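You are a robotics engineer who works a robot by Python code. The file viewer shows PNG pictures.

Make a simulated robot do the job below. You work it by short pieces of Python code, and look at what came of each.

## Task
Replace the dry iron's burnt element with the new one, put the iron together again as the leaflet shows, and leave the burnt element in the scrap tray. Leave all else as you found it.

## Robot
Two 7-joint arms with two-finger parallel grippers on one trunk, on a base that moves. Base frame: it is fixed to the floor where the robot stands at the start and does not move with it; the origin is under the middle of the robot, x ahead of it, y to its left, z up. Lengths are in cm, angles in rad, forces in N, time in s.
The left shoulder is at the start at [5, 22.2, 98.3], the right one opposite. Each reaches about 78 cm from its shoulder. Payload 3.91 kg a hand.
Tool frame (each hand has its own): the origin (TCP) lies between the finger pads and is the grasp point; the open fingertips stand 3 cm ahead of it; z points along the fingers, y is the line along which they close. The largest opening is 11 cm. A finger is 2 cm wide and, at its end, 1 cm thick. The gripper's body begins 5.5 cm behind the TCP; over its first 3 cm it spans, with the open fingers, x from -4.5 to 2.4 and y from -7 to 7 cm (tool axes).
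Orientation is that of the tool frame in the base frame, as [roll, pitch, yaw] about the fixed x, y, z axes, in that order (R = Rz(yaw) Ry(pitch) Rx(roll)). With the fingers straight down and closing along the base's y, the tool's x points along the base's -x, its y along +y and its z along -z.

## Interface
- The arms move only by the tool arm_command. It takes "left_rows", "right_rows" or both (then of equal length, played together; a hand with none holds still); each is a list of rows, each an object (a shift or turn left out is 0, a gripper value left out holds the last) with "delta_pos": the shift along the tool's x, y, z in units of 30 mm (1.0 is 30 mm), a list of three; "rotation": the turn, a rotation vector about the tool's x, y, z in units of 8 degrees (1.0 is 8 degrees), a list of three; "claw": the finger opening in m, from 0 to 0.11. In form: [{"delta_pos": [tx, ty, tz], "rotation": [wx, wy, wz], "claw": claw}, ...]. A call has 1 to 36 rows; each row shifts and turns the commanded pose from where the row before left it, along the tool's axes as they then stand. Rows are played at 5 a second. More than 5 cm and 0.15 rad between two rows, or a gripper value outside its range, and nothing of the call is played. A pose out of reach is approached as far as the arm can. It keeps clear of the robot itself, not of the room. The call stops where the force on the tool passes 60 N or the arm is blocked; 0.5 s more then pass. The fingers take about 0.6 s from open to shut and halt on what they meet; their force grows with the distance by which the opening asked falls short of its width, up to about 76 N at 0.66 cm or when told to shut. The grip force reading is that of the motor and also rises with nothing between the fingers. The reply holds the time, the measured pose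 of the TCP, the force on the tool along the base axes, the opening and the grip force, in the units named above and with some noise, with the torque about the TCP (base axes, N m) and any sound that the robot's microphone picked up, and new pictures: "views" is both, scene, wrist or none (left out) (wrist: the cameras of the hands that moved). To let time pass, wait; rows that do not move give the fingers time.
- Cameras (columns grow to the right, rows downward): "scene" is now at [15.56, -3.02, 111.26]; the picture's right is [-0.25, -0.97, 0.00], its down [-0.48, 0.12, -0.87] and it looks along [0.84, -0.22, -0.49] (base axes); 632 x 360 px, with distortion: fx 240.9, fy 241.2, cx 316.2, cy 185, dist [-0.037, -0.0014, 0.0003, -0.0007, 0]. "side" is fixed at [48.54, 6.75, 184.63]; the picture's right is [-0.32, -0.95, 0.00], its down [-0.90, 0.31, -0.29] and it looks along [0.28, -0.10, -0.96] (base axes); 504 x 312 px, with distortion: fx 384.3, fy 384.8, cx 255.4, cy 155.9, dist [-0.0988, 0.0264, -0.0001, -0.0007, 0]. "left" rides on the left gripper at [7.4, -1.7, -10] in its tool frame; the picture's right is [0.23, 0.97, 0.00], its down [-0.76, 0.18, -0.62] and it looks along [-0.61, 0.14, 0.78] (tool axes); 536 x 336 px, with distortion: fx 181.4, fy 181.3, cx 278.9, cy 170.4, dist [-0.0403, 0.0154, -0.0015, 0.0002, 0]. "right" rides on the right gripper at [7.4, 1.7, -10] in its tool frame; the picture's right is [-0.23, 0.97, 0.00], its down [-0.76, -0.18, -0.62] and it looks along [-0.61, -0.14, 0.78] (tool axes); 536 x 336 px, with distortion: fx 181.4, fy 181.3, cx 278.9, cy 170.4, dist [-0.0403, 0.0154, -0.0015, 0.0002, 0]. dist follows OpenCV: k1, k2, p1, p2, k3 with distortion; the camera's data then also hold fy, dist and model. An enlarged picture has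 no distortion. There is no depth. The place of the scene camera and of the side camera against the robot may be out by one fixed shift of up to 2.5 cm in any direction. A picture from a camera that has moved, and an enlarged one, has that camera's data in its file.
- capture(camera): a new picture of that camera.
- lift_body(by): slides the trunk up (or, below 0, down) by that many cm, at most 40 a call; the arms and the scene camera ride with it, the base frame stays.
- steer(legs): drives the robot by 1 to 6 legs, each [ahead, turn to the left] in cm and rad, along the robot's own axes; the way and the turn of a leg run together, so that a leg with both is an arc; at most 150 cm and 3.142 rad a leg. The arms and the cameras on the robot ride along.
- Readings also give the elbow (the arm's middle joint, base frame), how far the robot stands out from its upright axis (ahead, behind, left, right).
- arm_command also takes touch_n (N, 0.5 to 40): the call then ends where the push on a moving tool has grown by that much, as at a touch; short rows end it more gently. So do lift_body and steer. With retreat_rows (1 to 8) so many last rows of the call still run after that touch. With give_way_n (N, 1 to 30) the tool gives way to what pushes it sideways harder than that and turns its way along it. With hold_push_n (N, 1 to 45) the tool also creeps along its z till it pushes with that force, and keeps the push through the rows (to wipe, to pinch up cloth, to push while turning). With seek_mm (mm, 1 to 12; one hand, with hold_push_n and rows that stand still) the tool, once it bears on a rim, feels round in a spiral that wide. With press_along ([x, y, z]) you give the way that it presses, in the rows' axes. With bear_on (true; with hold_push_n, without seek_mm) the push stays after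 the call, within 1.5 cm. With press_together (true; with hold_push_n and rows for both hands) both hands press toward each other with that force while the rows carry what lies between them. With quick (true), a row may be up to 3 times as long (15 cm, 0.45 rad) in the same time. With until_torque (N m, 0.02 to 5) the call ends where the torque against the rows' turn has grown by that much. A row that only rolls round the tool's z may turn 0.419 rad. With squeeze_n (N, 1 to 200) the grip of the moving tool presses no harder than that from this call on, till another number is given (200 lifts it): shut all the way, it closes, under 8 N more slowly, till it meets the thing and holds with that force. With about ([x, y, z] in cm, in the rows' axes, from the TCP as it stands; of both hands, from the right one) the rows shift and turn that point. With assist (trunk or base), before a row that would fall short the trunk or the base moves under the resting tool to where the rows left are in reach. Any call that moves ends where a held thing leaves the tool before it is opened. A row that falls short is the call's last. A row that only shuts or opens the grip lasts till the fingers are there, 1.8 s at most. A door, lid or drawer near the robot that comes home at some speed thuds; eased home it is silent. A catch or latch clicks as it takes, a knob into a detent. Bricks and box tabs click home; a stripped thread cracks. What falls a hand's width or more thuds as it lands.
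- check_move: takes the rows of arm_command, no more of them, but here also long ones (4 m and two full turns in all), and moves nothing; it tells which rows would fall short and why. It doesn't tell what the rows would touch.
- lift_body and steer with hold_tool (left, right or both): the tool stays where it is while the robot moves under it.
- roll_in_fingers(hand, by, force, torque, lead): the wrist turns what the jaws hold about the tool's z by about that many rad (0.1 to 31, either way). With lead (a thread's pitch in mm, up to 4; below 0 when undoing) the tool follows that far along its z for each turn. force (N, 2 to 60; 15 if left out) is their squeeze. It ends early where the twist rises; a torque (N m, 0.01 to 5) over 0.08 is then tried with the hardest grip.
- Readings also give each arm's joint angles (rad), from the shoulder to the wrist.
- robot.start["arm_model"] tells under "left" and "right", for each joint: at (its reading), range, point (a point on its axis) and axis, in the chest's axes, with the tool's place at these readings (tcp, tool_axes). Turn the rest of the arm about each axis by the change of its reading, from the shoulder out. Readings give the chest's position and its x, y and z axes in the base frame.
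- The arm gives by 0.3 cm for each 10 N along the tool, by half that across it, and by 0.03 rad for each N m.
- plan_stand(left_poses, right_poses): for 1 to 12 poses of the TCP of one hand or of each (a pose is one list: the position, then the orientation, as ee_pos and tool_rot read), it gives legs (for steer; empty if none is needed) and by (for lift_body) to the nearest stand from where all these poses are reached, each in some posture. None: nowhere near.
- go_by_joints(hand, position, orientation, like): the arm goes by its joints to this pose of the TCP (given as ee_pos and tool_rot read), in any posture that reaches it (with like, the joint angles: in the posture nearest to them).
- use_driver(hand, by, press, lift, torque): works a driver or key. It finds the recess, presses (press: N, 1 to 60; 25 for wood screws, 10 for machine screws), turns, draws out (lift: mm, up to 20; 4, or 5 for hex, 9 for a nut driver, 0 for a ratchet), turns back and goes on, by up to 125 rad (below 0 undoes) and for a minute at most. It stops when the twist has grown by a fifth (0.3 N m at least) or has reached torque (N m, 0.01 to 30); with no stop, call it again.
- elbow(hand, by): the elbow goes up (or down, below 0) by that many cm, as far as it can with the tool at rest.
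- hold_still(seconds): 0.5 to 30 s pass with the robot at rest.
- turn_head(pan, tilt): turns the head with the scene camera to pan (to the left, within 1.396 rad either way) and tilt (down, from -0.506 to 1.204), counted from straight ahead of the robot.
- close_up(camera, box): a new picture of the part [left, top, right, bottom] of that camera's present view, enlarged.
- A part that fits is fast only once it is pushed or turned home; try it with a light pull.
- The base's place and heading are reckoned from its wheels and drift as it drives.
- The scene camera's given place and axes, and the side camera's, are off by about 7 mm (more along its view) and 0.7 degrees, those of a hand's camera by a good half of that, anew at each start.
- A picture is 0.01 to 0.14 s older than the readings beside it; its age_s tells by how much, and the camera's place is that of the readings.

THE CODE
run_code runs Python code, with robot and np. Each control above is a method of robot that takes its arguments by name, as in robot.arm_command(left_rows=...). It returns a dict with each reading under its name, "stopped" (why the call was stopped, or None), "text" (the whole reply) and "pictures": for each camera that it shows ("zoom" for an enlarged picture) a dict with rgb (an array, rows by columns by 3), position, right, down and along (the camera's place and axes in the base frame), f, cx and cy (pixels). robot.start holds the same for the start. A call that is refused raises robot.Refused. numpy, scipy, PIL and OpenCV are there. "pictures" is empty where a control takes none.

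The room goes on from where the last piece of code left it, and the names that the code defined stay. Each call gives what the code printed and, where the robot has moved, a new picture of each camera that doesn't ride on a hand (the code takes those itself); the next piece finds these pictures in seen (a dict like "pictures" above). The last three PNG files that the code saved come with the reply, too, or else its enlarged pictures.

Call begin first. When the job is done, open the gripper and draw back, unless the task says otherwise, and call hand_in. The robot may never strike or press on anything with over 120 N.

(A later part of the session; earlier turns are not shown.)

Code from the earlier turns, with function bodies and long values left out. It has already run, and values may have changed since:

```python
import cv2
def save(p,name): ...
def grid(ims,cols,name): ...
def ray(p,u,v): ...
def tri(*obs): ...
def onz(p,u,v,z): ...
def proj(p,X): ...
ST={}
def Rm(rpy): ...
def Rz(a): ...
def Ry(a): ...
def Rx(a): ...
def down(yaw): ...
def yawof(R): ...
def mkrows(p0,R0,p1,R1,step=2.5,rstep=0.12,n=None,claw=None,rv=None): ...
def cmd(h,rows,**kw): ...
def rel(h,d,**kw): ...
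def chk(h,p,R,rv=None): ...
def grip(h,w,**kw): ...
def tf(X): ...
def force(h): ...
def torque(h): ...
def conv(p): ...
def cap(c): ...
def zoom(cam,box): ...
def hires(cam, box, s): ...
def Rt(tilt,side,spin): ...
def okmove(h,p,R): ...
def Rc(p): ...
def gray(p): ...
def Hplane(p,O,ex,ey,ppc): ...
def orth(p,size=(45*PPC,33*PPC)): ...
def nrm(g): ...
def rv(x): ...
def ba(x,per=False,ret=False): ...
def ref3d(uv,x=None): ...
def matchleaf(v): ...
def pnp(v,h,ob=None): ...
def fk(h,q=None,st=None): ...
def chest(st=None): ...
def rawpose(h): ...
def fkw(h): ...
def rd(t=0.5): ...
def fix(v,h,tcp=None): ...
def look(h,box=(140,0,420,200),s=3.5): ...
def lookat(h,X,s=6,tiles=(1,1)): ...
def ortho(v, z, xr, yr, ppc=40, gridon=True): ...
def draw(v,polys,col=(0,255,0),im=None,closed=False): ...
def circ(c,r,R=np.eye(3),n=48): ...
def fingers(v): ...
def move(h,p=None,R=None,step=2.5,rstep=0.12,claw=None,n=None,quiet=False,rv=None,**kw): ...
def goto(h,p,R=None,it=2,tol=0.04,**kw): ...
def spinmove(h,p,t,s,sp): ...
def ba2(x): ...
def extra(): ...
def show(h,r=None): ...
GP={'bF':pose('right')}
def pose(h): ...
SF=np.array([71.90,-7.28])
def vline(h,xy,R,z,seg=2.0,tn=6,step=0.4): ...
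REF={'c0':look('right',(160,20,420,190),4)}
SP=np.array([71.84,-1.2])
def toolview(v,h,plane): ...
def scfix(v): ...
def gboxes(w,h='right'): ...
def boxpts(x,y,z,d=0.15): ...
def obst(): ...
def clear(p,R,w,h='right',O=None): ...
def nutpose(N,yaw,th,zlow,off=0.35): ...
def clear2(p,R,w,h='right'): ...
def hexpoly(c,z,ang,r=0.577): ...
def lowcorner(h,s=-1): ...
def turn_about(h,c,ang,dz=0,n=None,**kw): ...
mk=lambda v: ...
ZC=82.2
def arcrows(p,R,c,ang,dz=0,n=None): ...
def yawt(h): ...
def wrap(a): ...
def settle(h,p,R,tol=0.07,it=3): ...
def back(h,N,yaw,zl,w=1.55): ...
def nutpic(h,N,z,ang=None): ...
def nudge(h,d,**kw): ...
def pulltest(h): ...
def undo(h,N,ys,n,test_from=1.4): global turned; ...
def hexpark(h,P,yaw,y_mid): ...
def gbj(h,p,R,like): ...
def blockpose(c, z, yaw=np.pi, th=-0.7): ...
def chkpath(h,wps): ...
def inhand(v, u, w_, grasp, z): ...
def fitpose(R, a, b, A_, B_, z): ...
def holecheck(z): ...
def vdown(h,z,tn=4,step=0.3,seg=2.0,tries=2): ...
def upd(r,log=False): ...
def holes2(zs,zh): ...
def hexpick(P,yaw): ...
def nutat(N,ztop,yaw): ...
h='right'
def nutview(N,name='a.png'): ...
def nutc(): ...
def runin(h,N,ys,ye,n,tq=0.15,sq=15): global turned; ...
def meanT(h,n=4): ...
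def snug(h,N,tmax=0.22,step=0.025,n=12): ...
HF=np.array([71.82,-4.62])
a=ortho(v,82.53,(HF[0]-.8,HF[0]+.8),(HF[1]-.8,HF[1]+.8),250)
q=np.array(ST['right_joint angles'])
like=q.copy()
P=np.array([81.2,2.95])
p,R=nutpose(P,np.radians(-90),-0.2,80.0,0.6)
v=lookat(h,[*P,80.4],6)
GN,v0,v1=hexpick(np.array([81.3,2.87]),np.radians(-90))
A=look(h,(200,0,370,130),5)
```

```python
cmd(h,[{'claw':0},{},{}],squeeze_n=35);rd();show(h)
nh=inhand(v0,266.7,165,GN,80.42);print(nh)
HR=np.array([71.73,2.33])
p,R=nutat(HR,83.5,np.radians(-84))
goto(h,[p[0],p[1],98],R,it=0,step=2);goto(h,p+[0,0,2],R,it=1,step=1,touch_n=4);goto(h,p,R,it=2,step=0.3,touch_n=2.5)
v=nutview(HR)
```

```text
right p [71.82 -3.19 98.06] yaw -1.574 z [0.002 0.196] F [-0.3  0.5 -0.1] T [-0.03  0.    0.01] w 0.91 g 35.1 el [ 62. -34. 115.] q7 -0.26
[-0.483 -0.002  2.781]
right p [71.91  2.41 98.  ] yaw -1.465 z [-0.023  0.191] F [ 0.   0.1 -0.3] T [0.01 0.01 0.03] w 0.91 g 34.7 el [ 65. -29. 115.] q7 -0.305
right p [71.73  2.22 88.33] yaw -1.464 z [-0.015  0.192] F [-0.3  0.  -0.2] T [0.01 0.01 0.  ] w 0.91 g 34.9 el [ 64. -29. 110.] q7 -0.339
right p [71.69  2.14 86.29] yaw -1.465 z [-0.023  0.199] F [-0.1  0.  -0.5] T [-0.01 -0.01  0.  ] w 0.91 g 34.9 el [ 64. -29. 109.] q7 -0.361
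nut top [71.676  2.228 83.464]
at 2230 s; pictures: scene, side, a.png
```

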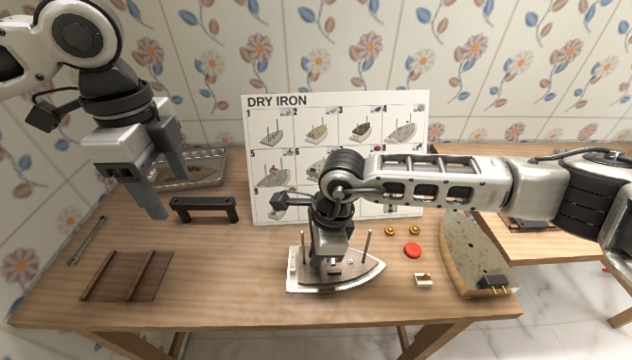

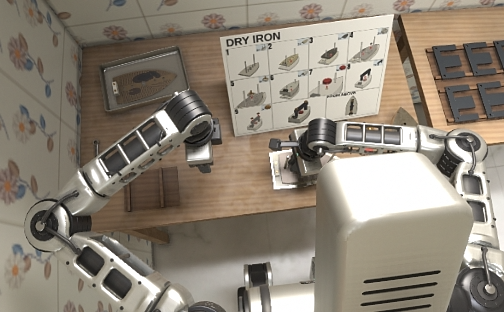

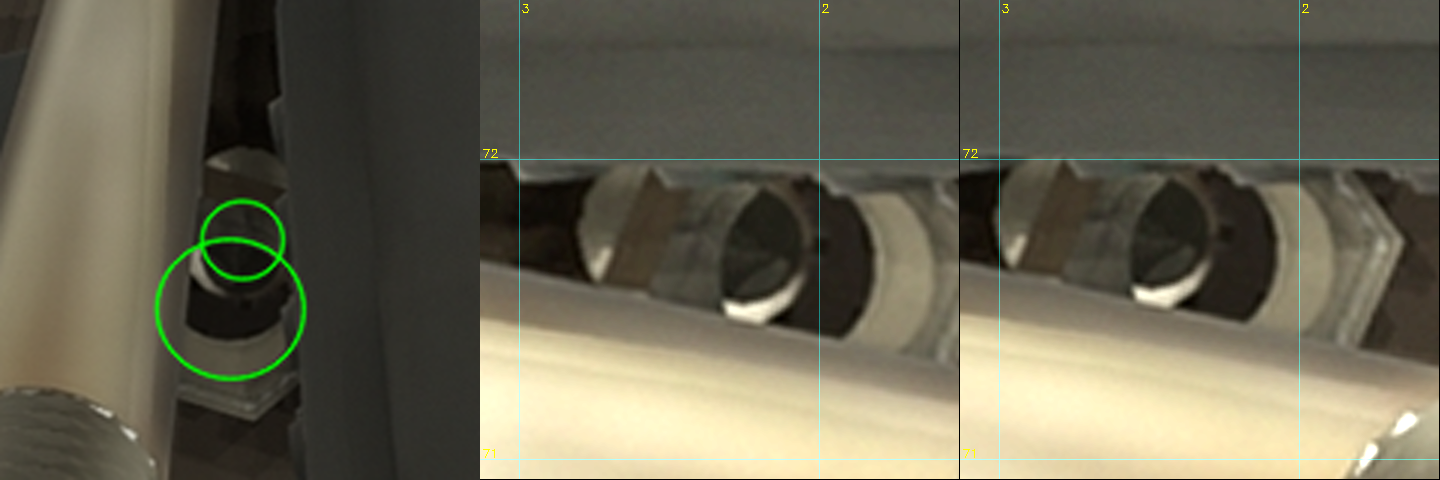

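```python
R=pose(h)[1];r=cmd(h,mkrows(np.zeros(3),R,np.array([0.05,0.04,-0.1]),R)+mkrows(np.zeros(3),R,np.array([0,0,-0.75]),R,step=0.05),touch_n=2.5);print(r['stopped']);rd();show(h);print(nutc())
if nutc()[2]<83.12:
    nudge(h,[0,0,-0.08]);show(h)
    y0=yawt(h);turn_about(h,nutc(),np.radians(-121)-y0,dz=-0.03,until_torque=0.2);rd();show(h);print(nutc());turned=y0-yawt(h)
    v=nutview(HR)
    on,f=pulltest(h);print(on,f);show(h);print(nutc())
else: v=nutview(HR)
```

```text
stopped in row 10 (right hand): the force on the tool changed by as much as was asked; the commanded pose now lies on the row's line, as far along as the tool got
right p [71.86  2.28 85.87] yaw -1.465 z [-0.023  0.199] F [-0.6 -0.2  0.4] T [-0.03  0.01  0.02] w 0.91 g 35.1 el [ 64. -28. 109.] q7 -0.368
[71.845  2.364 83.053]
right p [71.83  2.29 85.83] yaw -1.465 z [-0.025  0.2  ] F [-3.2 -1.   2.4] T [-0.05  0.02 -0.01] w 0.91 g 34.9 el [ 64. -28. 109.] q7 -0.368
right p [71.81  2.24 85.81] yaw -2.113 z [0.106 0.176] F [0.4 2.4 2. ] T [ 0.07 -0.    0.03] w 0.91 g 34.8 el [ 63. -29. 108.] q7 0.382
[71.856  2.327 82.984]
nut top [71.856  2.327 82.984]
True -5.53
right p [71.81  2.26 85.78] yaw -2.112 z [0.101 0.172] F [-0.7 -0.6 -1.1] T [-0.04  0.01 -0.02] w 0.91 g 34.9 el [ 63. -29. 107.] q7 0.38
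[71.844  2.331 82.954]
at 2239 s; pictures: scene, side, a.png
```

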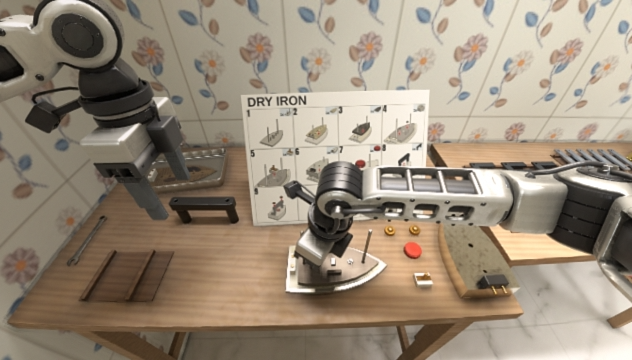

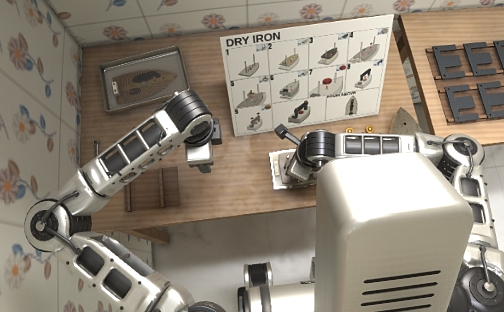

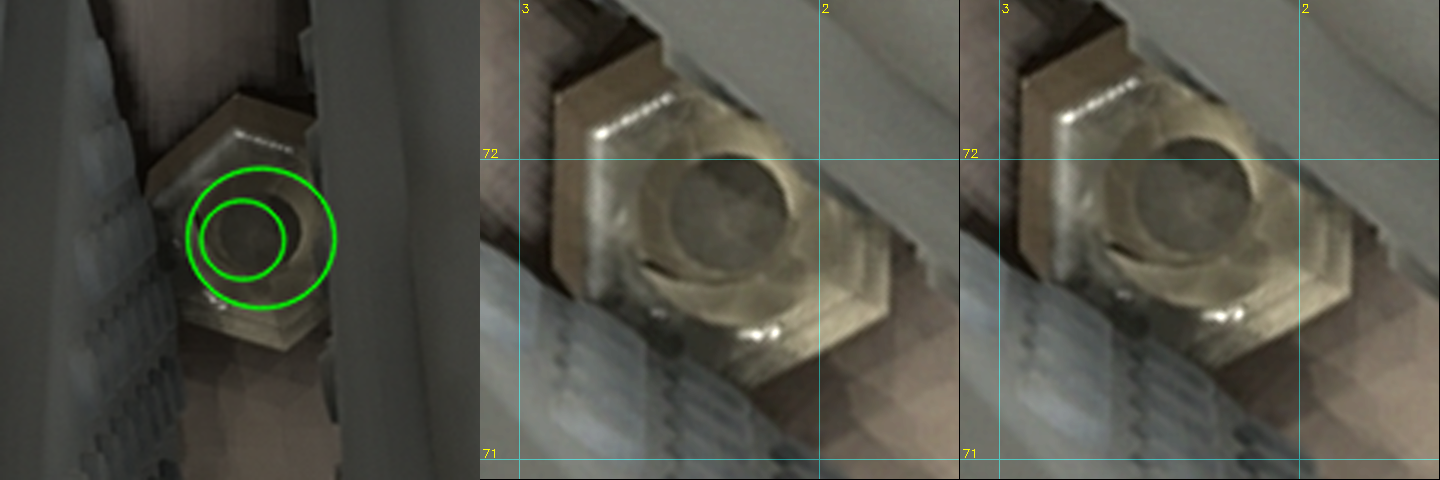

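```python
HR=np.array([71.79,2.32])
runin(h,HR,np.radians(-61),np.radians(-121),12,sq=25);show(h)
```

```text
0 from -61 by 60 err [ 0.03  0.1  -0.02] w 0.89 0.88 g 39 F [-3.7 -0.7  1.5] T [-0.05  0.06 -0.02] turns 0.27 
1 from -61 by 60 err [-0.02 -0.01  0.02] w 0.90 0.90 g 46 F [-2.9  0.4 -0.3] T [0.01 0.02 0.02] turns 0.44 
2 from -61 by 60 err [-0.02  0.01 -0.04] w 0.92 0.92 g 38 F [-0.1  0.4 -0.3] T [ 0.   -0.02  0.01] turns 0.60 
3 from -61 by 60 err [ 0.   -0.02 -0.01] w 0.90 0.90 g 44 F [-2.4 -1.   2. ] T [-0.03  0.    0.  ] turns 0.77 
4 from -61 by 60 err [-0.01  0.05 -0.02] w 0.91 0.91 g 38 F [ 0.3  0.1 -0.1] T [-0.   -0.04 -0.03] turns 0.94 
5 from -61 by 60 err [-0.01  0.01  0.  ] w 0.89 0.89 g 43 F [-1.3 -3.9  0. ] T [-0.1   0.04  0.  ] turns 1.11 
6 from -61 by 60 err [-0.09 -0.1   0.01] w 0.91 0.90 g 38 F [-0.5 -3.5  0.3] T [-0.08  0.01 -0.03] turns 1.27 
7 from -61 by 60 err [0.02 0.03 0.03] w 0.91 0.91 g 44 F [-0.5 -0.5  0. ] T [ 0.02  0.   -0.02] turns 1.44 
8 from -61 by 60 err [-0.11 -0.02 -0.05] w 0.88 0.88 g 34 F [-1.2 -3.3  0.3] T [-0.04  0.04  0.02] turns 1.60 
9 from -61 by 59 err [-0.12 -0.07 -0.04] w 0.90 0.90 g 45 F [-2.7 -0.5  0.2] T [-0.    0.06  0.03] turns 1.77 
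10 from -61 by 59 err [ 0.09 -0.05 -0.05] w 0.90 0.90 g 36 F [-3.2 -0.8  0.6] T [-0.02  0.05  0.07] turns 1.93 
11 from -60 by 61 err [-0.03  0.02  0.08] w 0.90 0.89 g 44 F [-3.5 -0.8  0.6] T [ 0.01  0.16 -0.01] turns 2.10 
right p [71.65  2.15 85.52] yaw -2.119 z [0.107 0.166] F [-3.5 -0.8  0.6] T [ 0.01  0.16 -0.01] w 0.89 g 43.6 el [ 64. -29. 109.] q7 0.419
at 2357 s; pictures: scene, side, a.png
```

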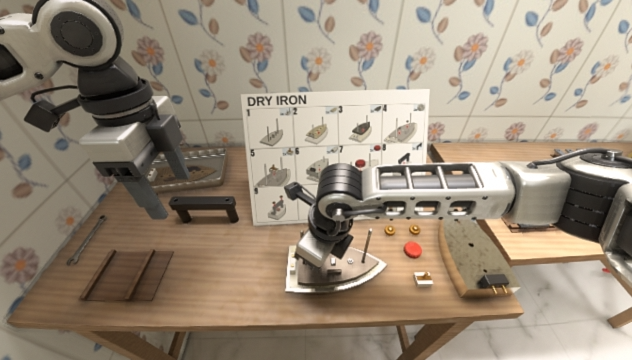

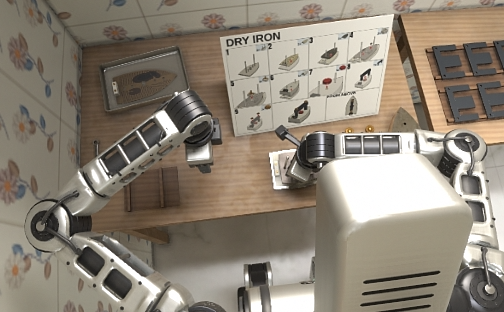

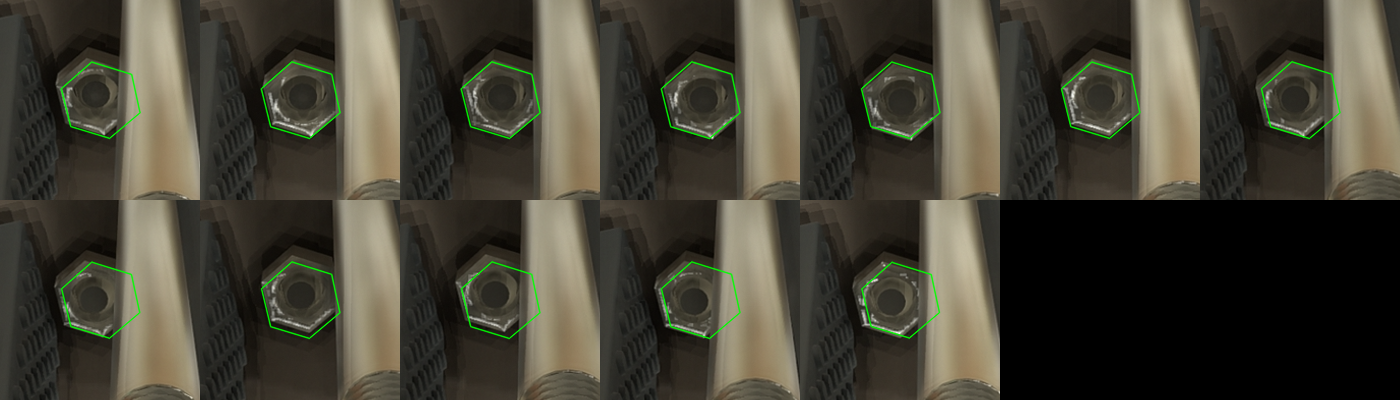

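```python
if turned/6.283>2.0: runin(h,HR,np.radians(-61),np.radians(-121),11,sq=40);show(h)
```

```text
0 from -61 by 60 err [-0.01  0.08  0.04] w 0.88 0.87 g 49 F [-4.6  0.2  0.1] T [0.01 0.11 0.02] turns 2.27 
1 from -61 by 60 err [-0.01 -0.03  0.01] w 0.90 0.90 g 37 F [-3.  -2.1  0.3] T [-0.04  0.08  0.01] turns 2.44 
2 from -61 by 60 err [ 0.12 -0.07  0.08] w 0.88 0.88 g 51 F [0.9 2.3 0.3] T [ 0.02 -0.1   0.01] turns 2.60 
3 from -61 by 60 err [-0.01  0.06 -0.05] w 0.89 0.89 g 49 F [ 0.8 -0.4 -0.5] T [-0.02 -0.04 -0.01] turns 2.77 
4 from -61 by 61 err [-0.03 -0.    0.06] w 0.90 0.90 g 37 F [-2.6 -0.3 -0.2] T [0.01 0.07 0.02] turns 2.94 
5 from -61 by 60 err [-0.06 -0.01  0.02] w 0.88 0.88 g 38 F [-4.2 -3.3  0.4] T [-0.11  0.07  0.  ] turns 3.10 
6 from -61 by 60 err [-0.05 -0.01 -0.01] w 0.90 0.90 g 50 F [-2.3 -3.1 -0. ] T [-0.08  0.   -0.02] turns 3.27 
7 from -61 by 60 err [0.06 0.   0.01] w 0.90 0.90 g 49 F [-4.4 -0.1  0.1] T [-0.05  0.11  0.  ] turns 3.44 
8 from -61 by 60 err [ 0.02 -0.04 -0.06] w 0.89 0.89 g 49 F [-3.9  1.7  0. ] T [-0.02  0.11  0.02] turns 3.61 
9 from -61 by 60 err [-0.07 -0.07 -0.01] w 0.87 0.87 g 46 F [-2.4  1.9  0.1] T [-0.01  0.03 -0.01] turns 3.77 
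10 from -61 by 61 err [0.13 0.06 0.02] w 0.85 0.85 g 49 F [-2.3 -0.   0.3] T [-0.07  0.04  0.01] turns 3.94 
right p [71.58  2.12 85.36] yaw -2.120 z [0.101 0.169] F [-2.3 -0.   0.3] T [-0.07  0.04  0.01] w 0.85 g 49.0 el [ 64. -29. 110.] q7 0.435
at 2469 s; pictures: scene, side, a.png
```

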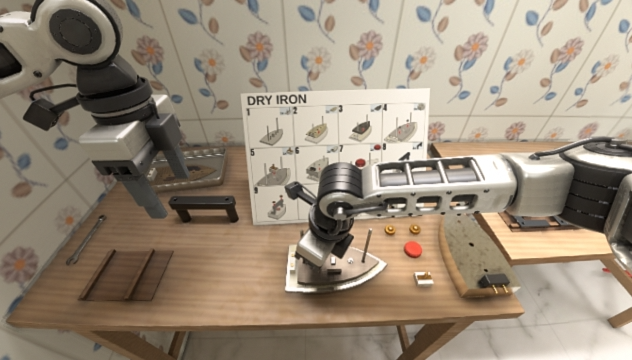

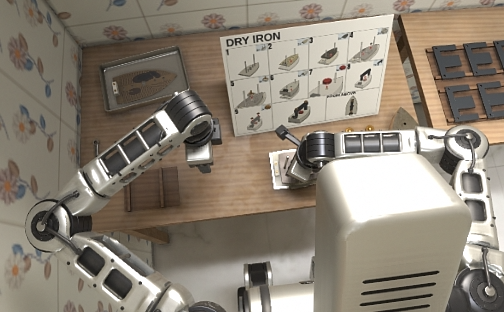

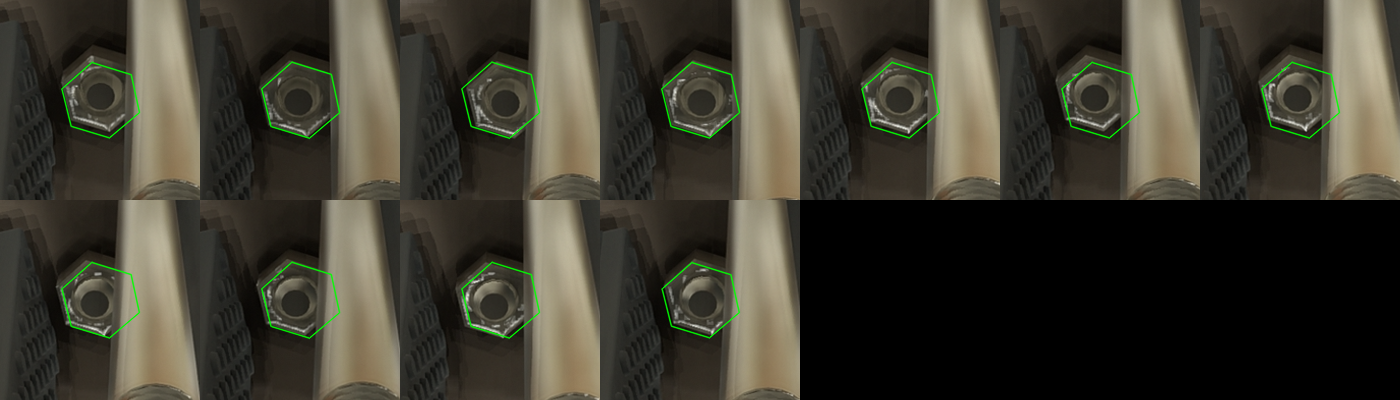

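```python
HR=np.array([71.73,2.33])
for k in range(3):
    back(h,HR,np.radians(-61),ZC+0.04)
    cmd(h,[{'claw':0},{},{}],squeeze_n=200);rd();w_lim=ST[h+'_width']+0.08;y0=yawt(h)
    snug(h,HR,tmax=0.225,n=7,step=np.radians(60)/7);d=wrap(y0-yawt(h));turned+=d;print('turns %.2f'%(turned/6.283))
    if d<0.95: break
grip(h,1.55);rd()
v=lookat(h,[*HR,82.53],6,(1,2));a=ortho(v,82.53,(HR[0]-.8,HR[0]+.8),(HR[1]-.8,HR[1]+.8),250);grid([a,v['rgb']],2,'a.png');show(h)
```

```text
8.6 deg Tz -0.017 F [ 1.4  0.3 -0.2] w 0.85
17.1 deg Tz 0.003 F [ 2.2  0.3 -0.1] w 0.85
25.6 deg Tz 0.007 F [ 3.3  0.4 -0.1] w 0.85
34.2 deg Tz 0.010 F [3.  0.2 0.5] w 0.85
42.6 deg Tz -0.010 F [ 1.6 -0.8  0.3] w 0.85
51.2 deg Tz 0.010 F [2.8 0.7 0.4] w 0.85
60.0 deg Tz 0.023 F [ 0.5 -3.1  0.4] w 0.85
turns 4.11
8.5 deg Tz 0.023 F [ 0.6 -0.1  2.7] w 0.85
17.0 deg Tz 0.050 F [1.2 0.5 3.2] w 0.85
25.8 deg Tz 0.043 F [0.4 0.2 3. ] w 0.85
34.3 deg Tz 0.063 F [-2.4  0.1  0.5] w 0.85
42.9 deg Tz 0.077 F [ 0.1 -0.7  3. ] w 0.85
51.6 deg Tz 0.087 F [-2.2 -0.3  3.2] w 0.85
59.9 deg Tz 0.120 F [-2.5 -1.   3. ] w 0.85
turns 4.27
8.6 deg Tz 0.080 F [1.5 0.6 0.6] w 0.87
17.2 deg Tz 0.137 F [0.6 2.7 2. ] w 0.87
25.5 deg Tz 0.117 F [-0.4  3.3  1.1] w 0.87
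34.2 deg Tz 0.110 F [1.2 0.2 0.4] w 0.87
42.6 deg Tz 0.180 F [0.4 0.1 0.6] w 0.87
51.3 deg Tz 0.130 F [-0.1  0.2  0.7] w 0.89
59.8 deg Tz 0.253 F [-0.3  2.8 -0. ] w 0.89
turns 4.44
right p [71.63  2.18 85.3 ] yaw -2.120 z [0.103 0.171] F [-0.2  0.9  0.1] T [0.02 0.02 0.02] w 1.57 g 0.0 el [ 64. -29. 111.] q7 0.449
right p [71.63  2.18 85.3 ] yaw -2.119 z [0.103 0.171] F [0.3 0.2 0.1] T [-0.03 -0.02  0.01] w 1.57 g 0.1 el [ 64. -29. 111.] q7 0.447
at 2533 s; pictures: scene, side, a.png
```

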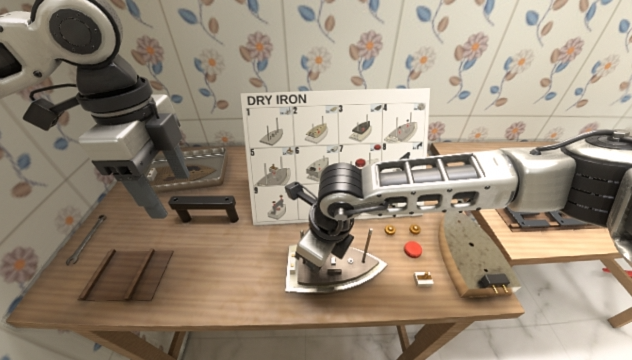

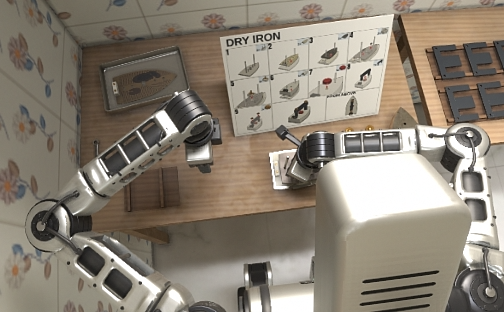

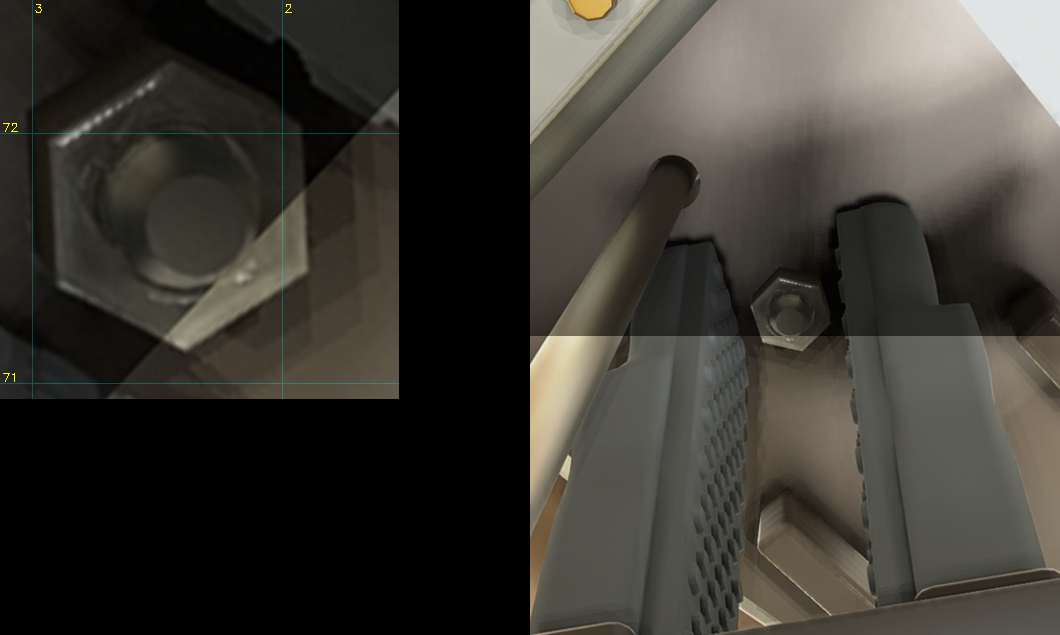

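```python
back('right',HR,np.radians(-90),ZC+0.1); rel('right',[0,0,2],step=0.4,touch_n=4); rel('right',[0,0,12]); rd()
show('right'); show('left')
```

```text
right p [71.74  2.09 87.37] yaw -1.574 z [0.006 0.203] F [-0.5 -0.1 -0.4] T [-0.01  0.01 -0.01] w 1.57 g 0.0 el [ 65. -29. 112.] q7 -0.195
right p [71.9   2.09 99.5 ] yaw -1.576 z [0.006 0.202] F [ 1.1 -0.2  0.2] T [ 0.01 -0.03  0.02] w 1.57 g 0.0 el [ 65. -30. 118.] q7 -0.176
right p [71.92  2.12 99.51] yaw -1.574 z [0.005 0.202] F [0.1 0.1 0.5] T [-0.02  0.01  0.02] w 1.57 g 0.0 el [ 65. -30. 118.] q7 -0.178
left p [ 72.21  23.95 104.31] yaw -1.573 z [ 0.001 -0.001] F [ 0.  -0.   0.5] T [0.05 0.01 0.01] w 7.25 g 0.1 el [ 57.  48. 119.] q7 -0.51
at 2542 s; pictures: scene, side
```

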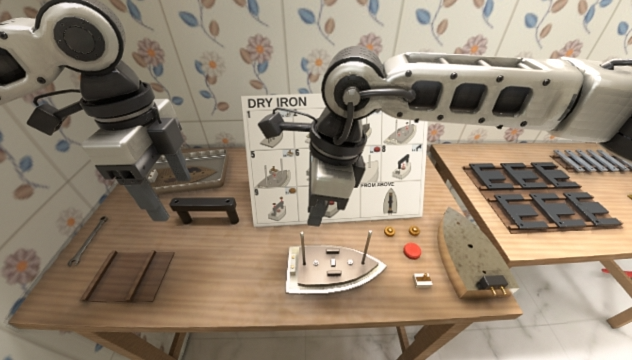

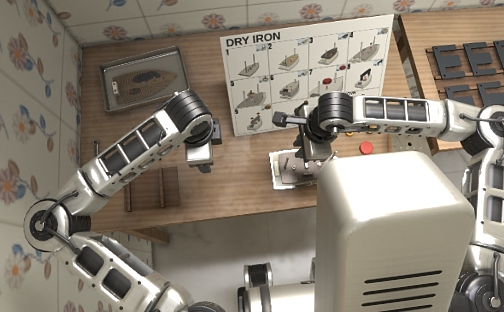

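```python
h='right'
print({k:(np.round(v[0],2),round(yawof(v[1]),3),np.round(v[1][:2,2],3)) for k,v in GP.items()})
print(REF.keys())
goto(h,[71.85,-1.25,98],down(-np.pi/2),claw=2.0)
v=lookat(h,[*SP,83],6,(1,2)); save(v,'a.png')
grid([REF['t0']['rgb'],REF['t1']['rgb']],2,'b.png')
print(REF['t0']['tcp'],REF['t1']['tcp'])
save(zoom('scene',[270,195,460,305]),'c.png')
```

```text
{'bF': (array([ 80.42, -15.13,  83.27]), -0.005, array([-0.001, -0.002])), 'bR': (array([ 80.65, -21.11,  83.29]), 0.0, array([-0.005, -0.003])), 'h0': (array([71.8 , -1.36, 92.72]), -1.561, array([0.001, 0.006])), 'h1': (array([84.94, 28.46, 88.16]), -1.576, array([0.01 , 0.004])), 'k0': (array([71.81, -1.17, 87.89]), -1.571, array([0.005, 0.007])), 'k1': (array([ 75.16, -18.89,  83.16]), 0.007, array([ 0.002, -0.006])), 'c0': (array([71.83,  0.95, 85.78]), -1.558, array([-0.001,  0.   ])), 'c1': (array([ 72.04, -30.26,  84.97]), 0.001, array([-0.001, -0.001])), 't0': (array([71.85, -1.25, 86.8 ]), -1.555, array([-0.003,  0.006])), 't1': (array([ 68.47, -18.99,  84.56]), -0.004, array([-0.002,  0.005])), 'p0': (array([71.78, -1.18, 85.25]), -1.559, array([-0.001, -0.002])), 'p2': (array([68.58, 21.94, 84.22]), -1.561, array([ 0.001, -0.003])), 'e0': (array([68.69,  7.03, 84.36]), -3.137, array([0.645, 0.011])), 'n0': (array([67.22, 50.04, 84.72]), -3.133, array([0.644, 0.008])), 'p3': (array([68.45, 21.91, 84.28]), -1.564, array([0.008, 0.001]))}
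dict_keys(['c0', 'c1', 't0', 't1', 'p0', 'p1', 'e0', 'e1'])
right p [71.79 -1.25 97.95] yaw -1.566 z [-0.008  0.007] F [-0.  -0.4  0.2] T [-0.03 -0.03  0.01] w 1.96 g 0.1 el [ 65. -29. 119.] q7 -0.185
(array([71.85 , -1.25 , 86.802]), array([[-0.016,  1.   , -0.003],
       [ 1.   ,  0.016,  0.006],
       [ 0.006, -0.003, -1.   ]])) (array([ 68.408, -18.967,  84.566]), array([[-1.   ,  0.003, -0.002],
       [ 0.003,  1.   ,  0.006],
       [ 0.002,  0.006, -1.   ]]))
at 2545 s; pictures: scene, side, a.png, b.png, c.png
```

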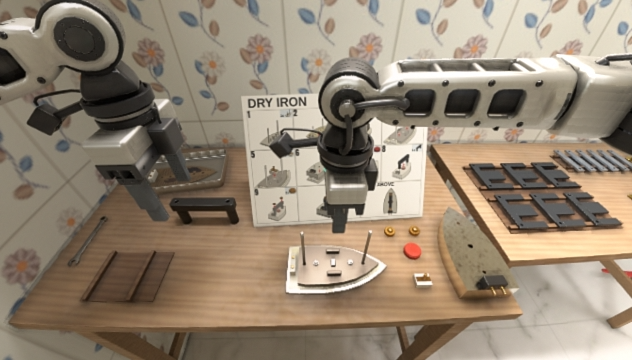

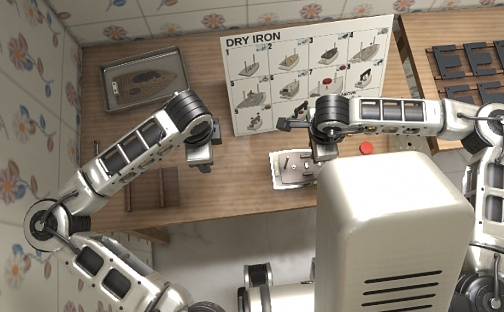

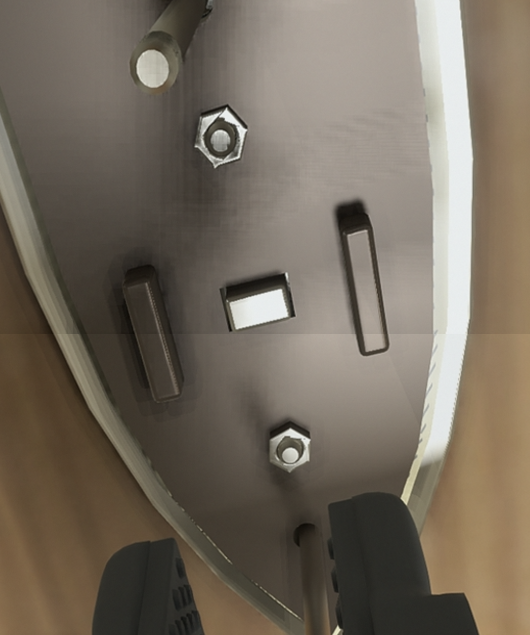

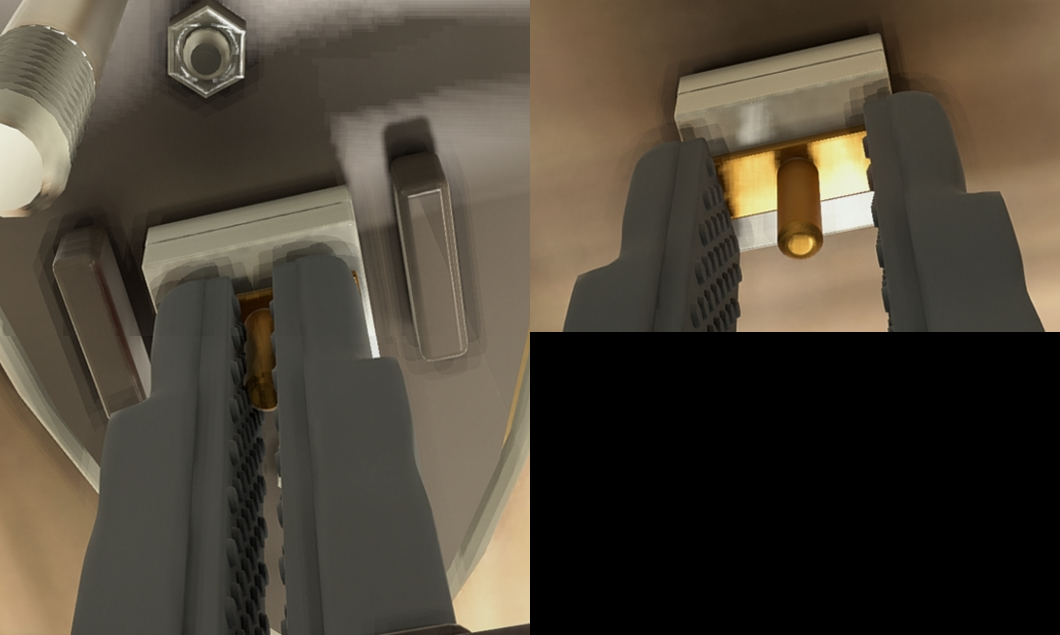

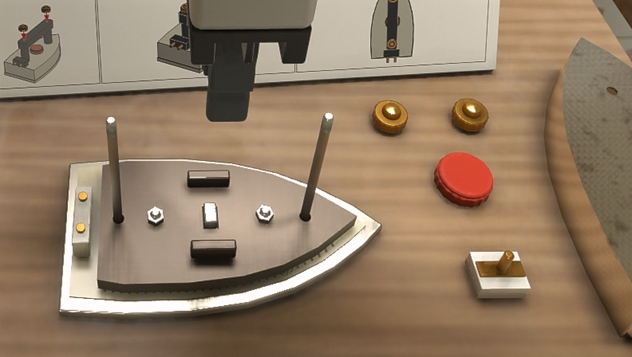

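```python
vp=v
print('post top', [np.round(onz(vp,u,w,82.9),2) for u,w in [(229,302),(287,289),(291,316),(234,331)]])
print('nuts', np.round(onz(vp,220,139,83.0),2), np.round(onz(vp,290,453,83.0),2))
move(h,[68.47,-18.99,98],down(-np.pi/2),quiet=True)
goto(h,[68.47,-18.99,92],down(0.0))
goto(h,[68.47,-18.99,87.5],down(0.0),step=1)
v=lookat(h,[68.45,-19,81.5],6,(1,1)); 
im=draw(v,[[[68.45,-19,z] for z in (81.2,83.2)]]+fingers(v))
save(im,'a.png')
```

```text
post top [array([71.11, -0.72, 82.9 ]), array([72.44, -0.73, 82.9 ]), array([72.41, -1.33, 82.9 ]), array([71.07, -1.36, 82.9 ])]
nuts [71.69  2.49 83.  ] [71.74 -4.48 83.  ]
right p [ 68.44 -18.98  92.02] yaw 0.000 z [-0.008 -0.001] F [-0.   0.4 -0.3] T [ 0.04 -0.02  0.02] w 1.96 g 0.2 el [ 54. -43. 117.] q7 -2.032
right p [ 68.43 -19.12  87.48] yaw -0.001 z [ 0.002 -0.003] F [-0.  -0.1  0.4] T [0.02 0.   0.01] w 1.96 g 0.1 el [ 55. -43. 115.] q7 -2.019
at 2557 s; pictures: scene, side, a.png
```

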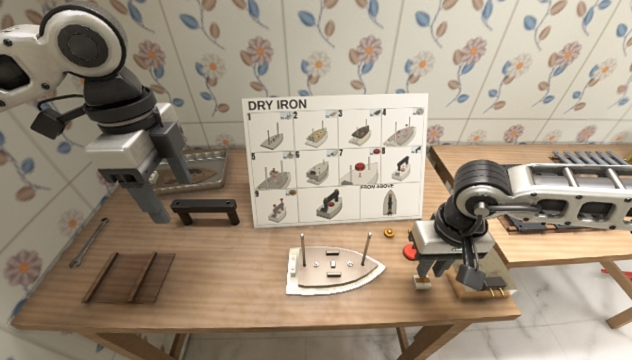

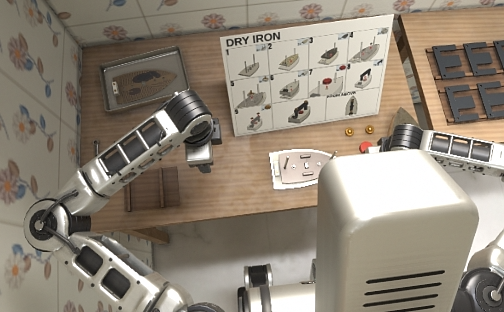

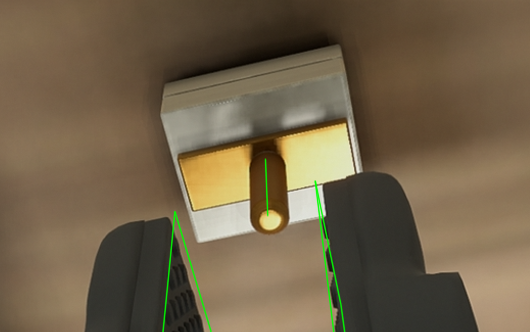

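```python
grid([zoom('scene',[248,146,338,197])['rgb'],zoom('scene',[335,144,425,195])['rgb'],zoom('scene',[248,178,338,229])['rgb'],zoom('scene',[335,176,425,227])['rgb']],2,'b.png')
goto(h,[68.45,-19.0,85.5],down(0.0),step=0.6,touch_n=4)
goto(h,[68.45,-19.0,84.56],down(0.0),step=0.3,touch_n=4)
grip(h,0,squeeze_n=30); rd(); show(h)
GP['t2']=pose(h)
v=lookat(h,[68.45,-19,81.5],6,(1,1)); REF['t2']=v; save(v,'a.png')
```

```text
right p [ 68.42 -19.05  85.53] yaw -0.000 z [0.001 0.006] F [-0.4 -0.1  0.2] T [ 0.01 -0.03 -0.01] w 1.96 g 0.2 el [ 55. -43. 115.] q7 -2.025
right p [ 68.4  -18.95  84.6 ] yaw 0.007 z [-0.005  0.007] F [-0.1  0.2  0.2] T [-0.01  0.02  0.03] w 1.96 g 0.1 el [ 55. -43. 114.] q7 -2.035
right p [ 68.4  -18.95  84.6 ] yaw 0.007 z [-0.005  0.007] F [-0.  0.  0.] T [-0.03  0.03 -0.02] w 0.45 g 31.2 el [ 55. -43. 114.] q7 -2.035
right p [ 68.4  -18.95  84.6 ] yaw 0.007 z [-0.005  0.007] F [ 0.   0.2 -0.2] T [-0.01 -0.02  0.  ] w 0.45 g 32.1 el [ 55. -43. 114.] q7 -2.035
at 2566 s; pictures: scene, side, b.png, a.png
```

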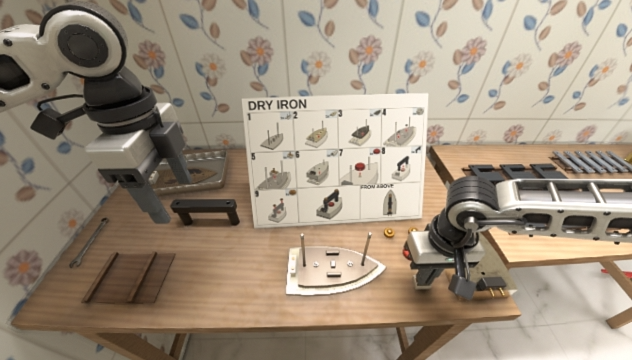

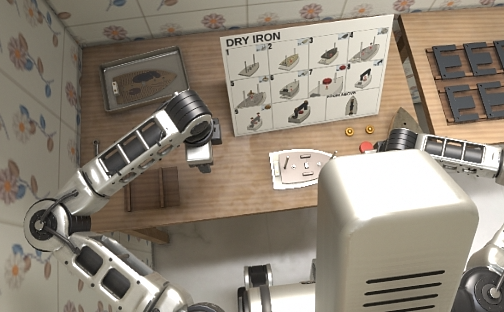

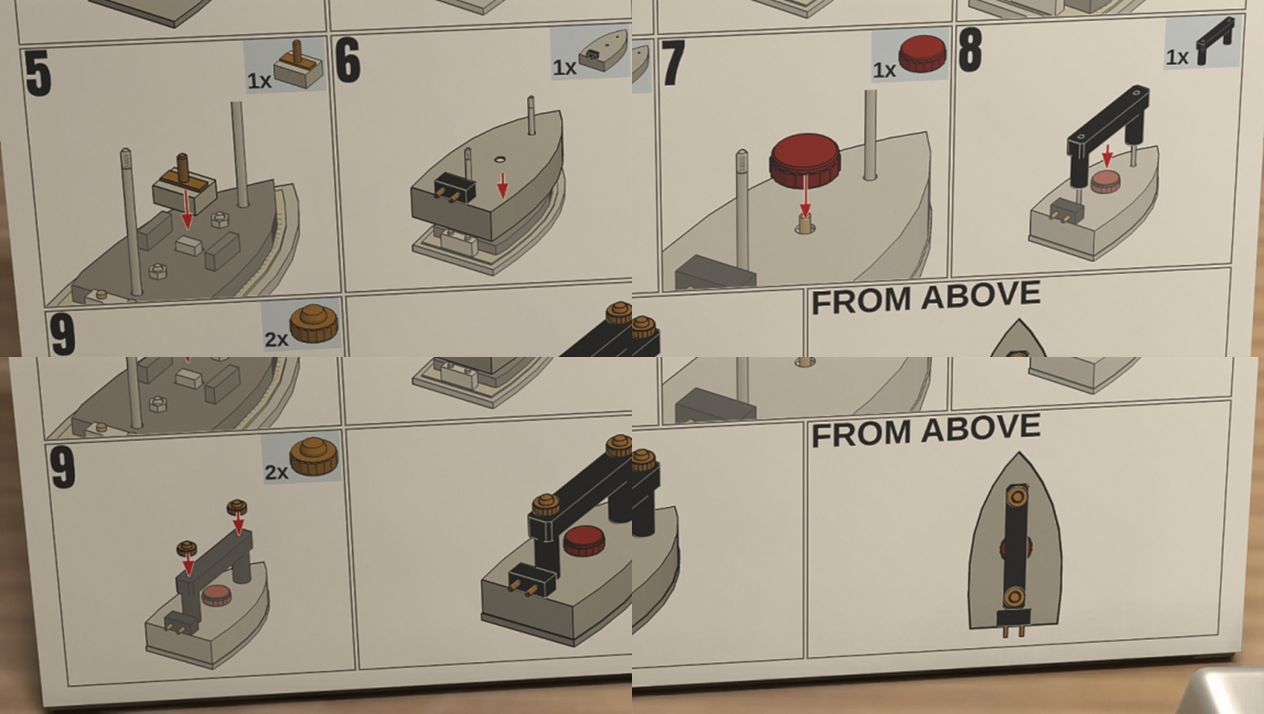

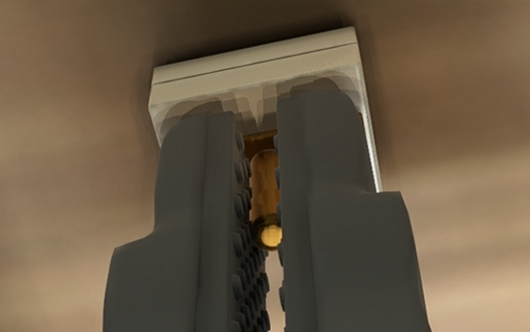

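```python
rel(h,[0,0,1.5],step=0.4); rel(h,[0,0,12])
move(h,[68.45,-19,98],down(-np.pi/2),quiet=True)
goto(h,[71.8,-1.15,98],down(-1.56))
def toolview(v,zt,xr=(-2.5,3.0),yr=(-2.75,2.75),ppc=100):
    # rectified view of the tool-frame plane z=zt ; up = +x tool, right = +y tool
    p,R=v['tcp']
    H=Hplane(v,p+R@np.array([xr[1],yr[0],zt]),R@np.array([0,1.,0]),R@np.array([-1.,0,0]),ppc)
    im=cv2.warpPerspective(v['rgb'],H,(int((yr[1]-yr[0])*ppc),int((xr[1]-xr[0])*ppc)),flags=cv2.INTER_CUBIC|cv2.WARP_INVERSE_MAP)
    ov=im.copy()
    for x in np.arange(np.ceil(xr[0]*2)/2,xr[1],0.5):
        r=int(round((xr[1]-x)*ppc));cv2.line(ov,(0,r),(im.shape[1],r),(0,255,255),1);cv2.putText(im,'%.1f'%x,(2,r-2),0,0.4,(255,255,0),1);cv2.putText(ov,'%.1f'%x,(2,r-2),0,0.4,(255,255,0),1)
    for y in np.arange(np.ceil(yr[0]*2)/2,yr[1],0.5):
        c=int(round((y-yr[0])*ppc));cv2.line(ov,(c,0),(c,im.shape[0]),(0,255,255),1);cv2.putText(im,'%.1f'%y,(c+2,12),0,0.4,(255,255,0),1);cv2.putText(ov,'%.1f'%y,(c+2,12),0,0.4,(255,255,0),1)
    return cv2.addWeighted(im,0.8,ov,0.2,0)
p,R=pose(h)
v=lookat(h,p+R@np.array([0,0,3.3]),6,(1,2)); REF['t3']=v
grid([toolview(REF['t0'],3.4),toolview(v,3.4)],2,'a.png'); save(v,'b.png')
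```

```text
right p [ 68.55 -19.01  85.97] yaw 0.007 z [-0.006  0.007] F [0.7 1.1 0.2] T [0.04 0.01 0.03] w 0.45 g 31.4 el [ 55. -42. 115.] q7 -2.04
right p [ 68.28 -18.97  97.86] yaw 0.007 z [-0.007  0.007] F [-0.6  0.8 -0.4] T [-0.01  0.02  0.02] w 0.45 g 31.1 el [ 54. -44. 119.] q7 -2.047
right p [71.77 -1.09 97.91] yaw -1.558 z [-0.005  0.001] F [-0.1 -0.  -0.6] T [-0.02  0.02  0.01] w 0.45 g 31.1 el [ 65. -29. 118.] q7 -0.187
at 2576 s; pictures: scene, side, a.png, b.png
```

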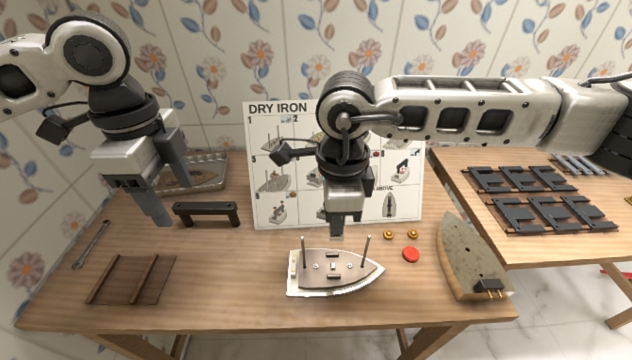

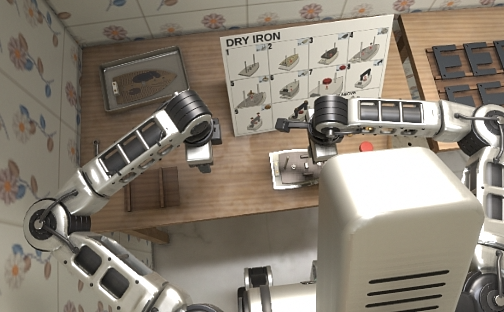

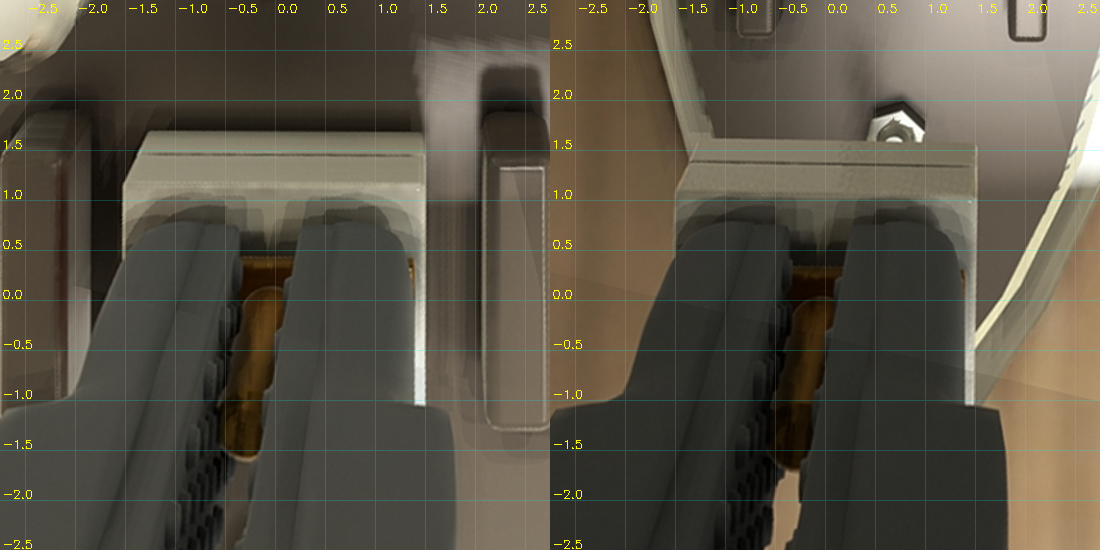

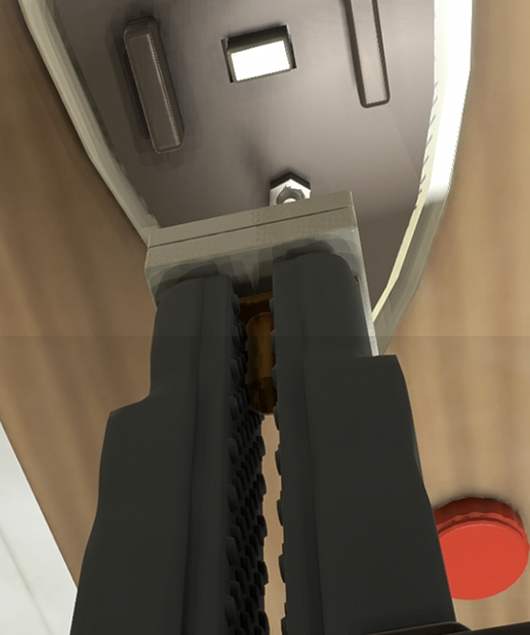

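```python
RT=down(-1.55)
goto(h,[71.82,-1.15,93],RT,step=1.0,touch_n=5)
goto(h,[71.82,-1.15,88.0],RT,step=0.5,touch_n=4)
v=lookat(h,[*SP,83.5],6,(1,2))
grid([ortho(REF['t0'],83.27,(68.5,75),(-3.5,3.5),90),ortho(v,83.27,(68.5,75),(-3.5,3.5),90)],2,'a.png'); save(v,'b.png')
save(zoom('scene',[295,235,375,290]),'c.png')
```

```text
right p [71.92 -1.13 93.04] yaw -1.555 z [-0.002  0.   ] F [ 0.  -0.2 -0.3] T [-0.01 -0.01  0.03] w 0.45 g 31.1 el [ 65. -29. 116.] q7 -0.197
right p [71.71 -1.08 88.02] yaw -1.545 z [-0.002 -0.001] F [-0.2  0.2  0.1] T [-0.    0.01  0.  ] w 0.45 g 31.0 el [ 65. -28. 113.] q7 -0.216
at 2586 s; pictures: scene, side, a.png, b.png, c.png
```

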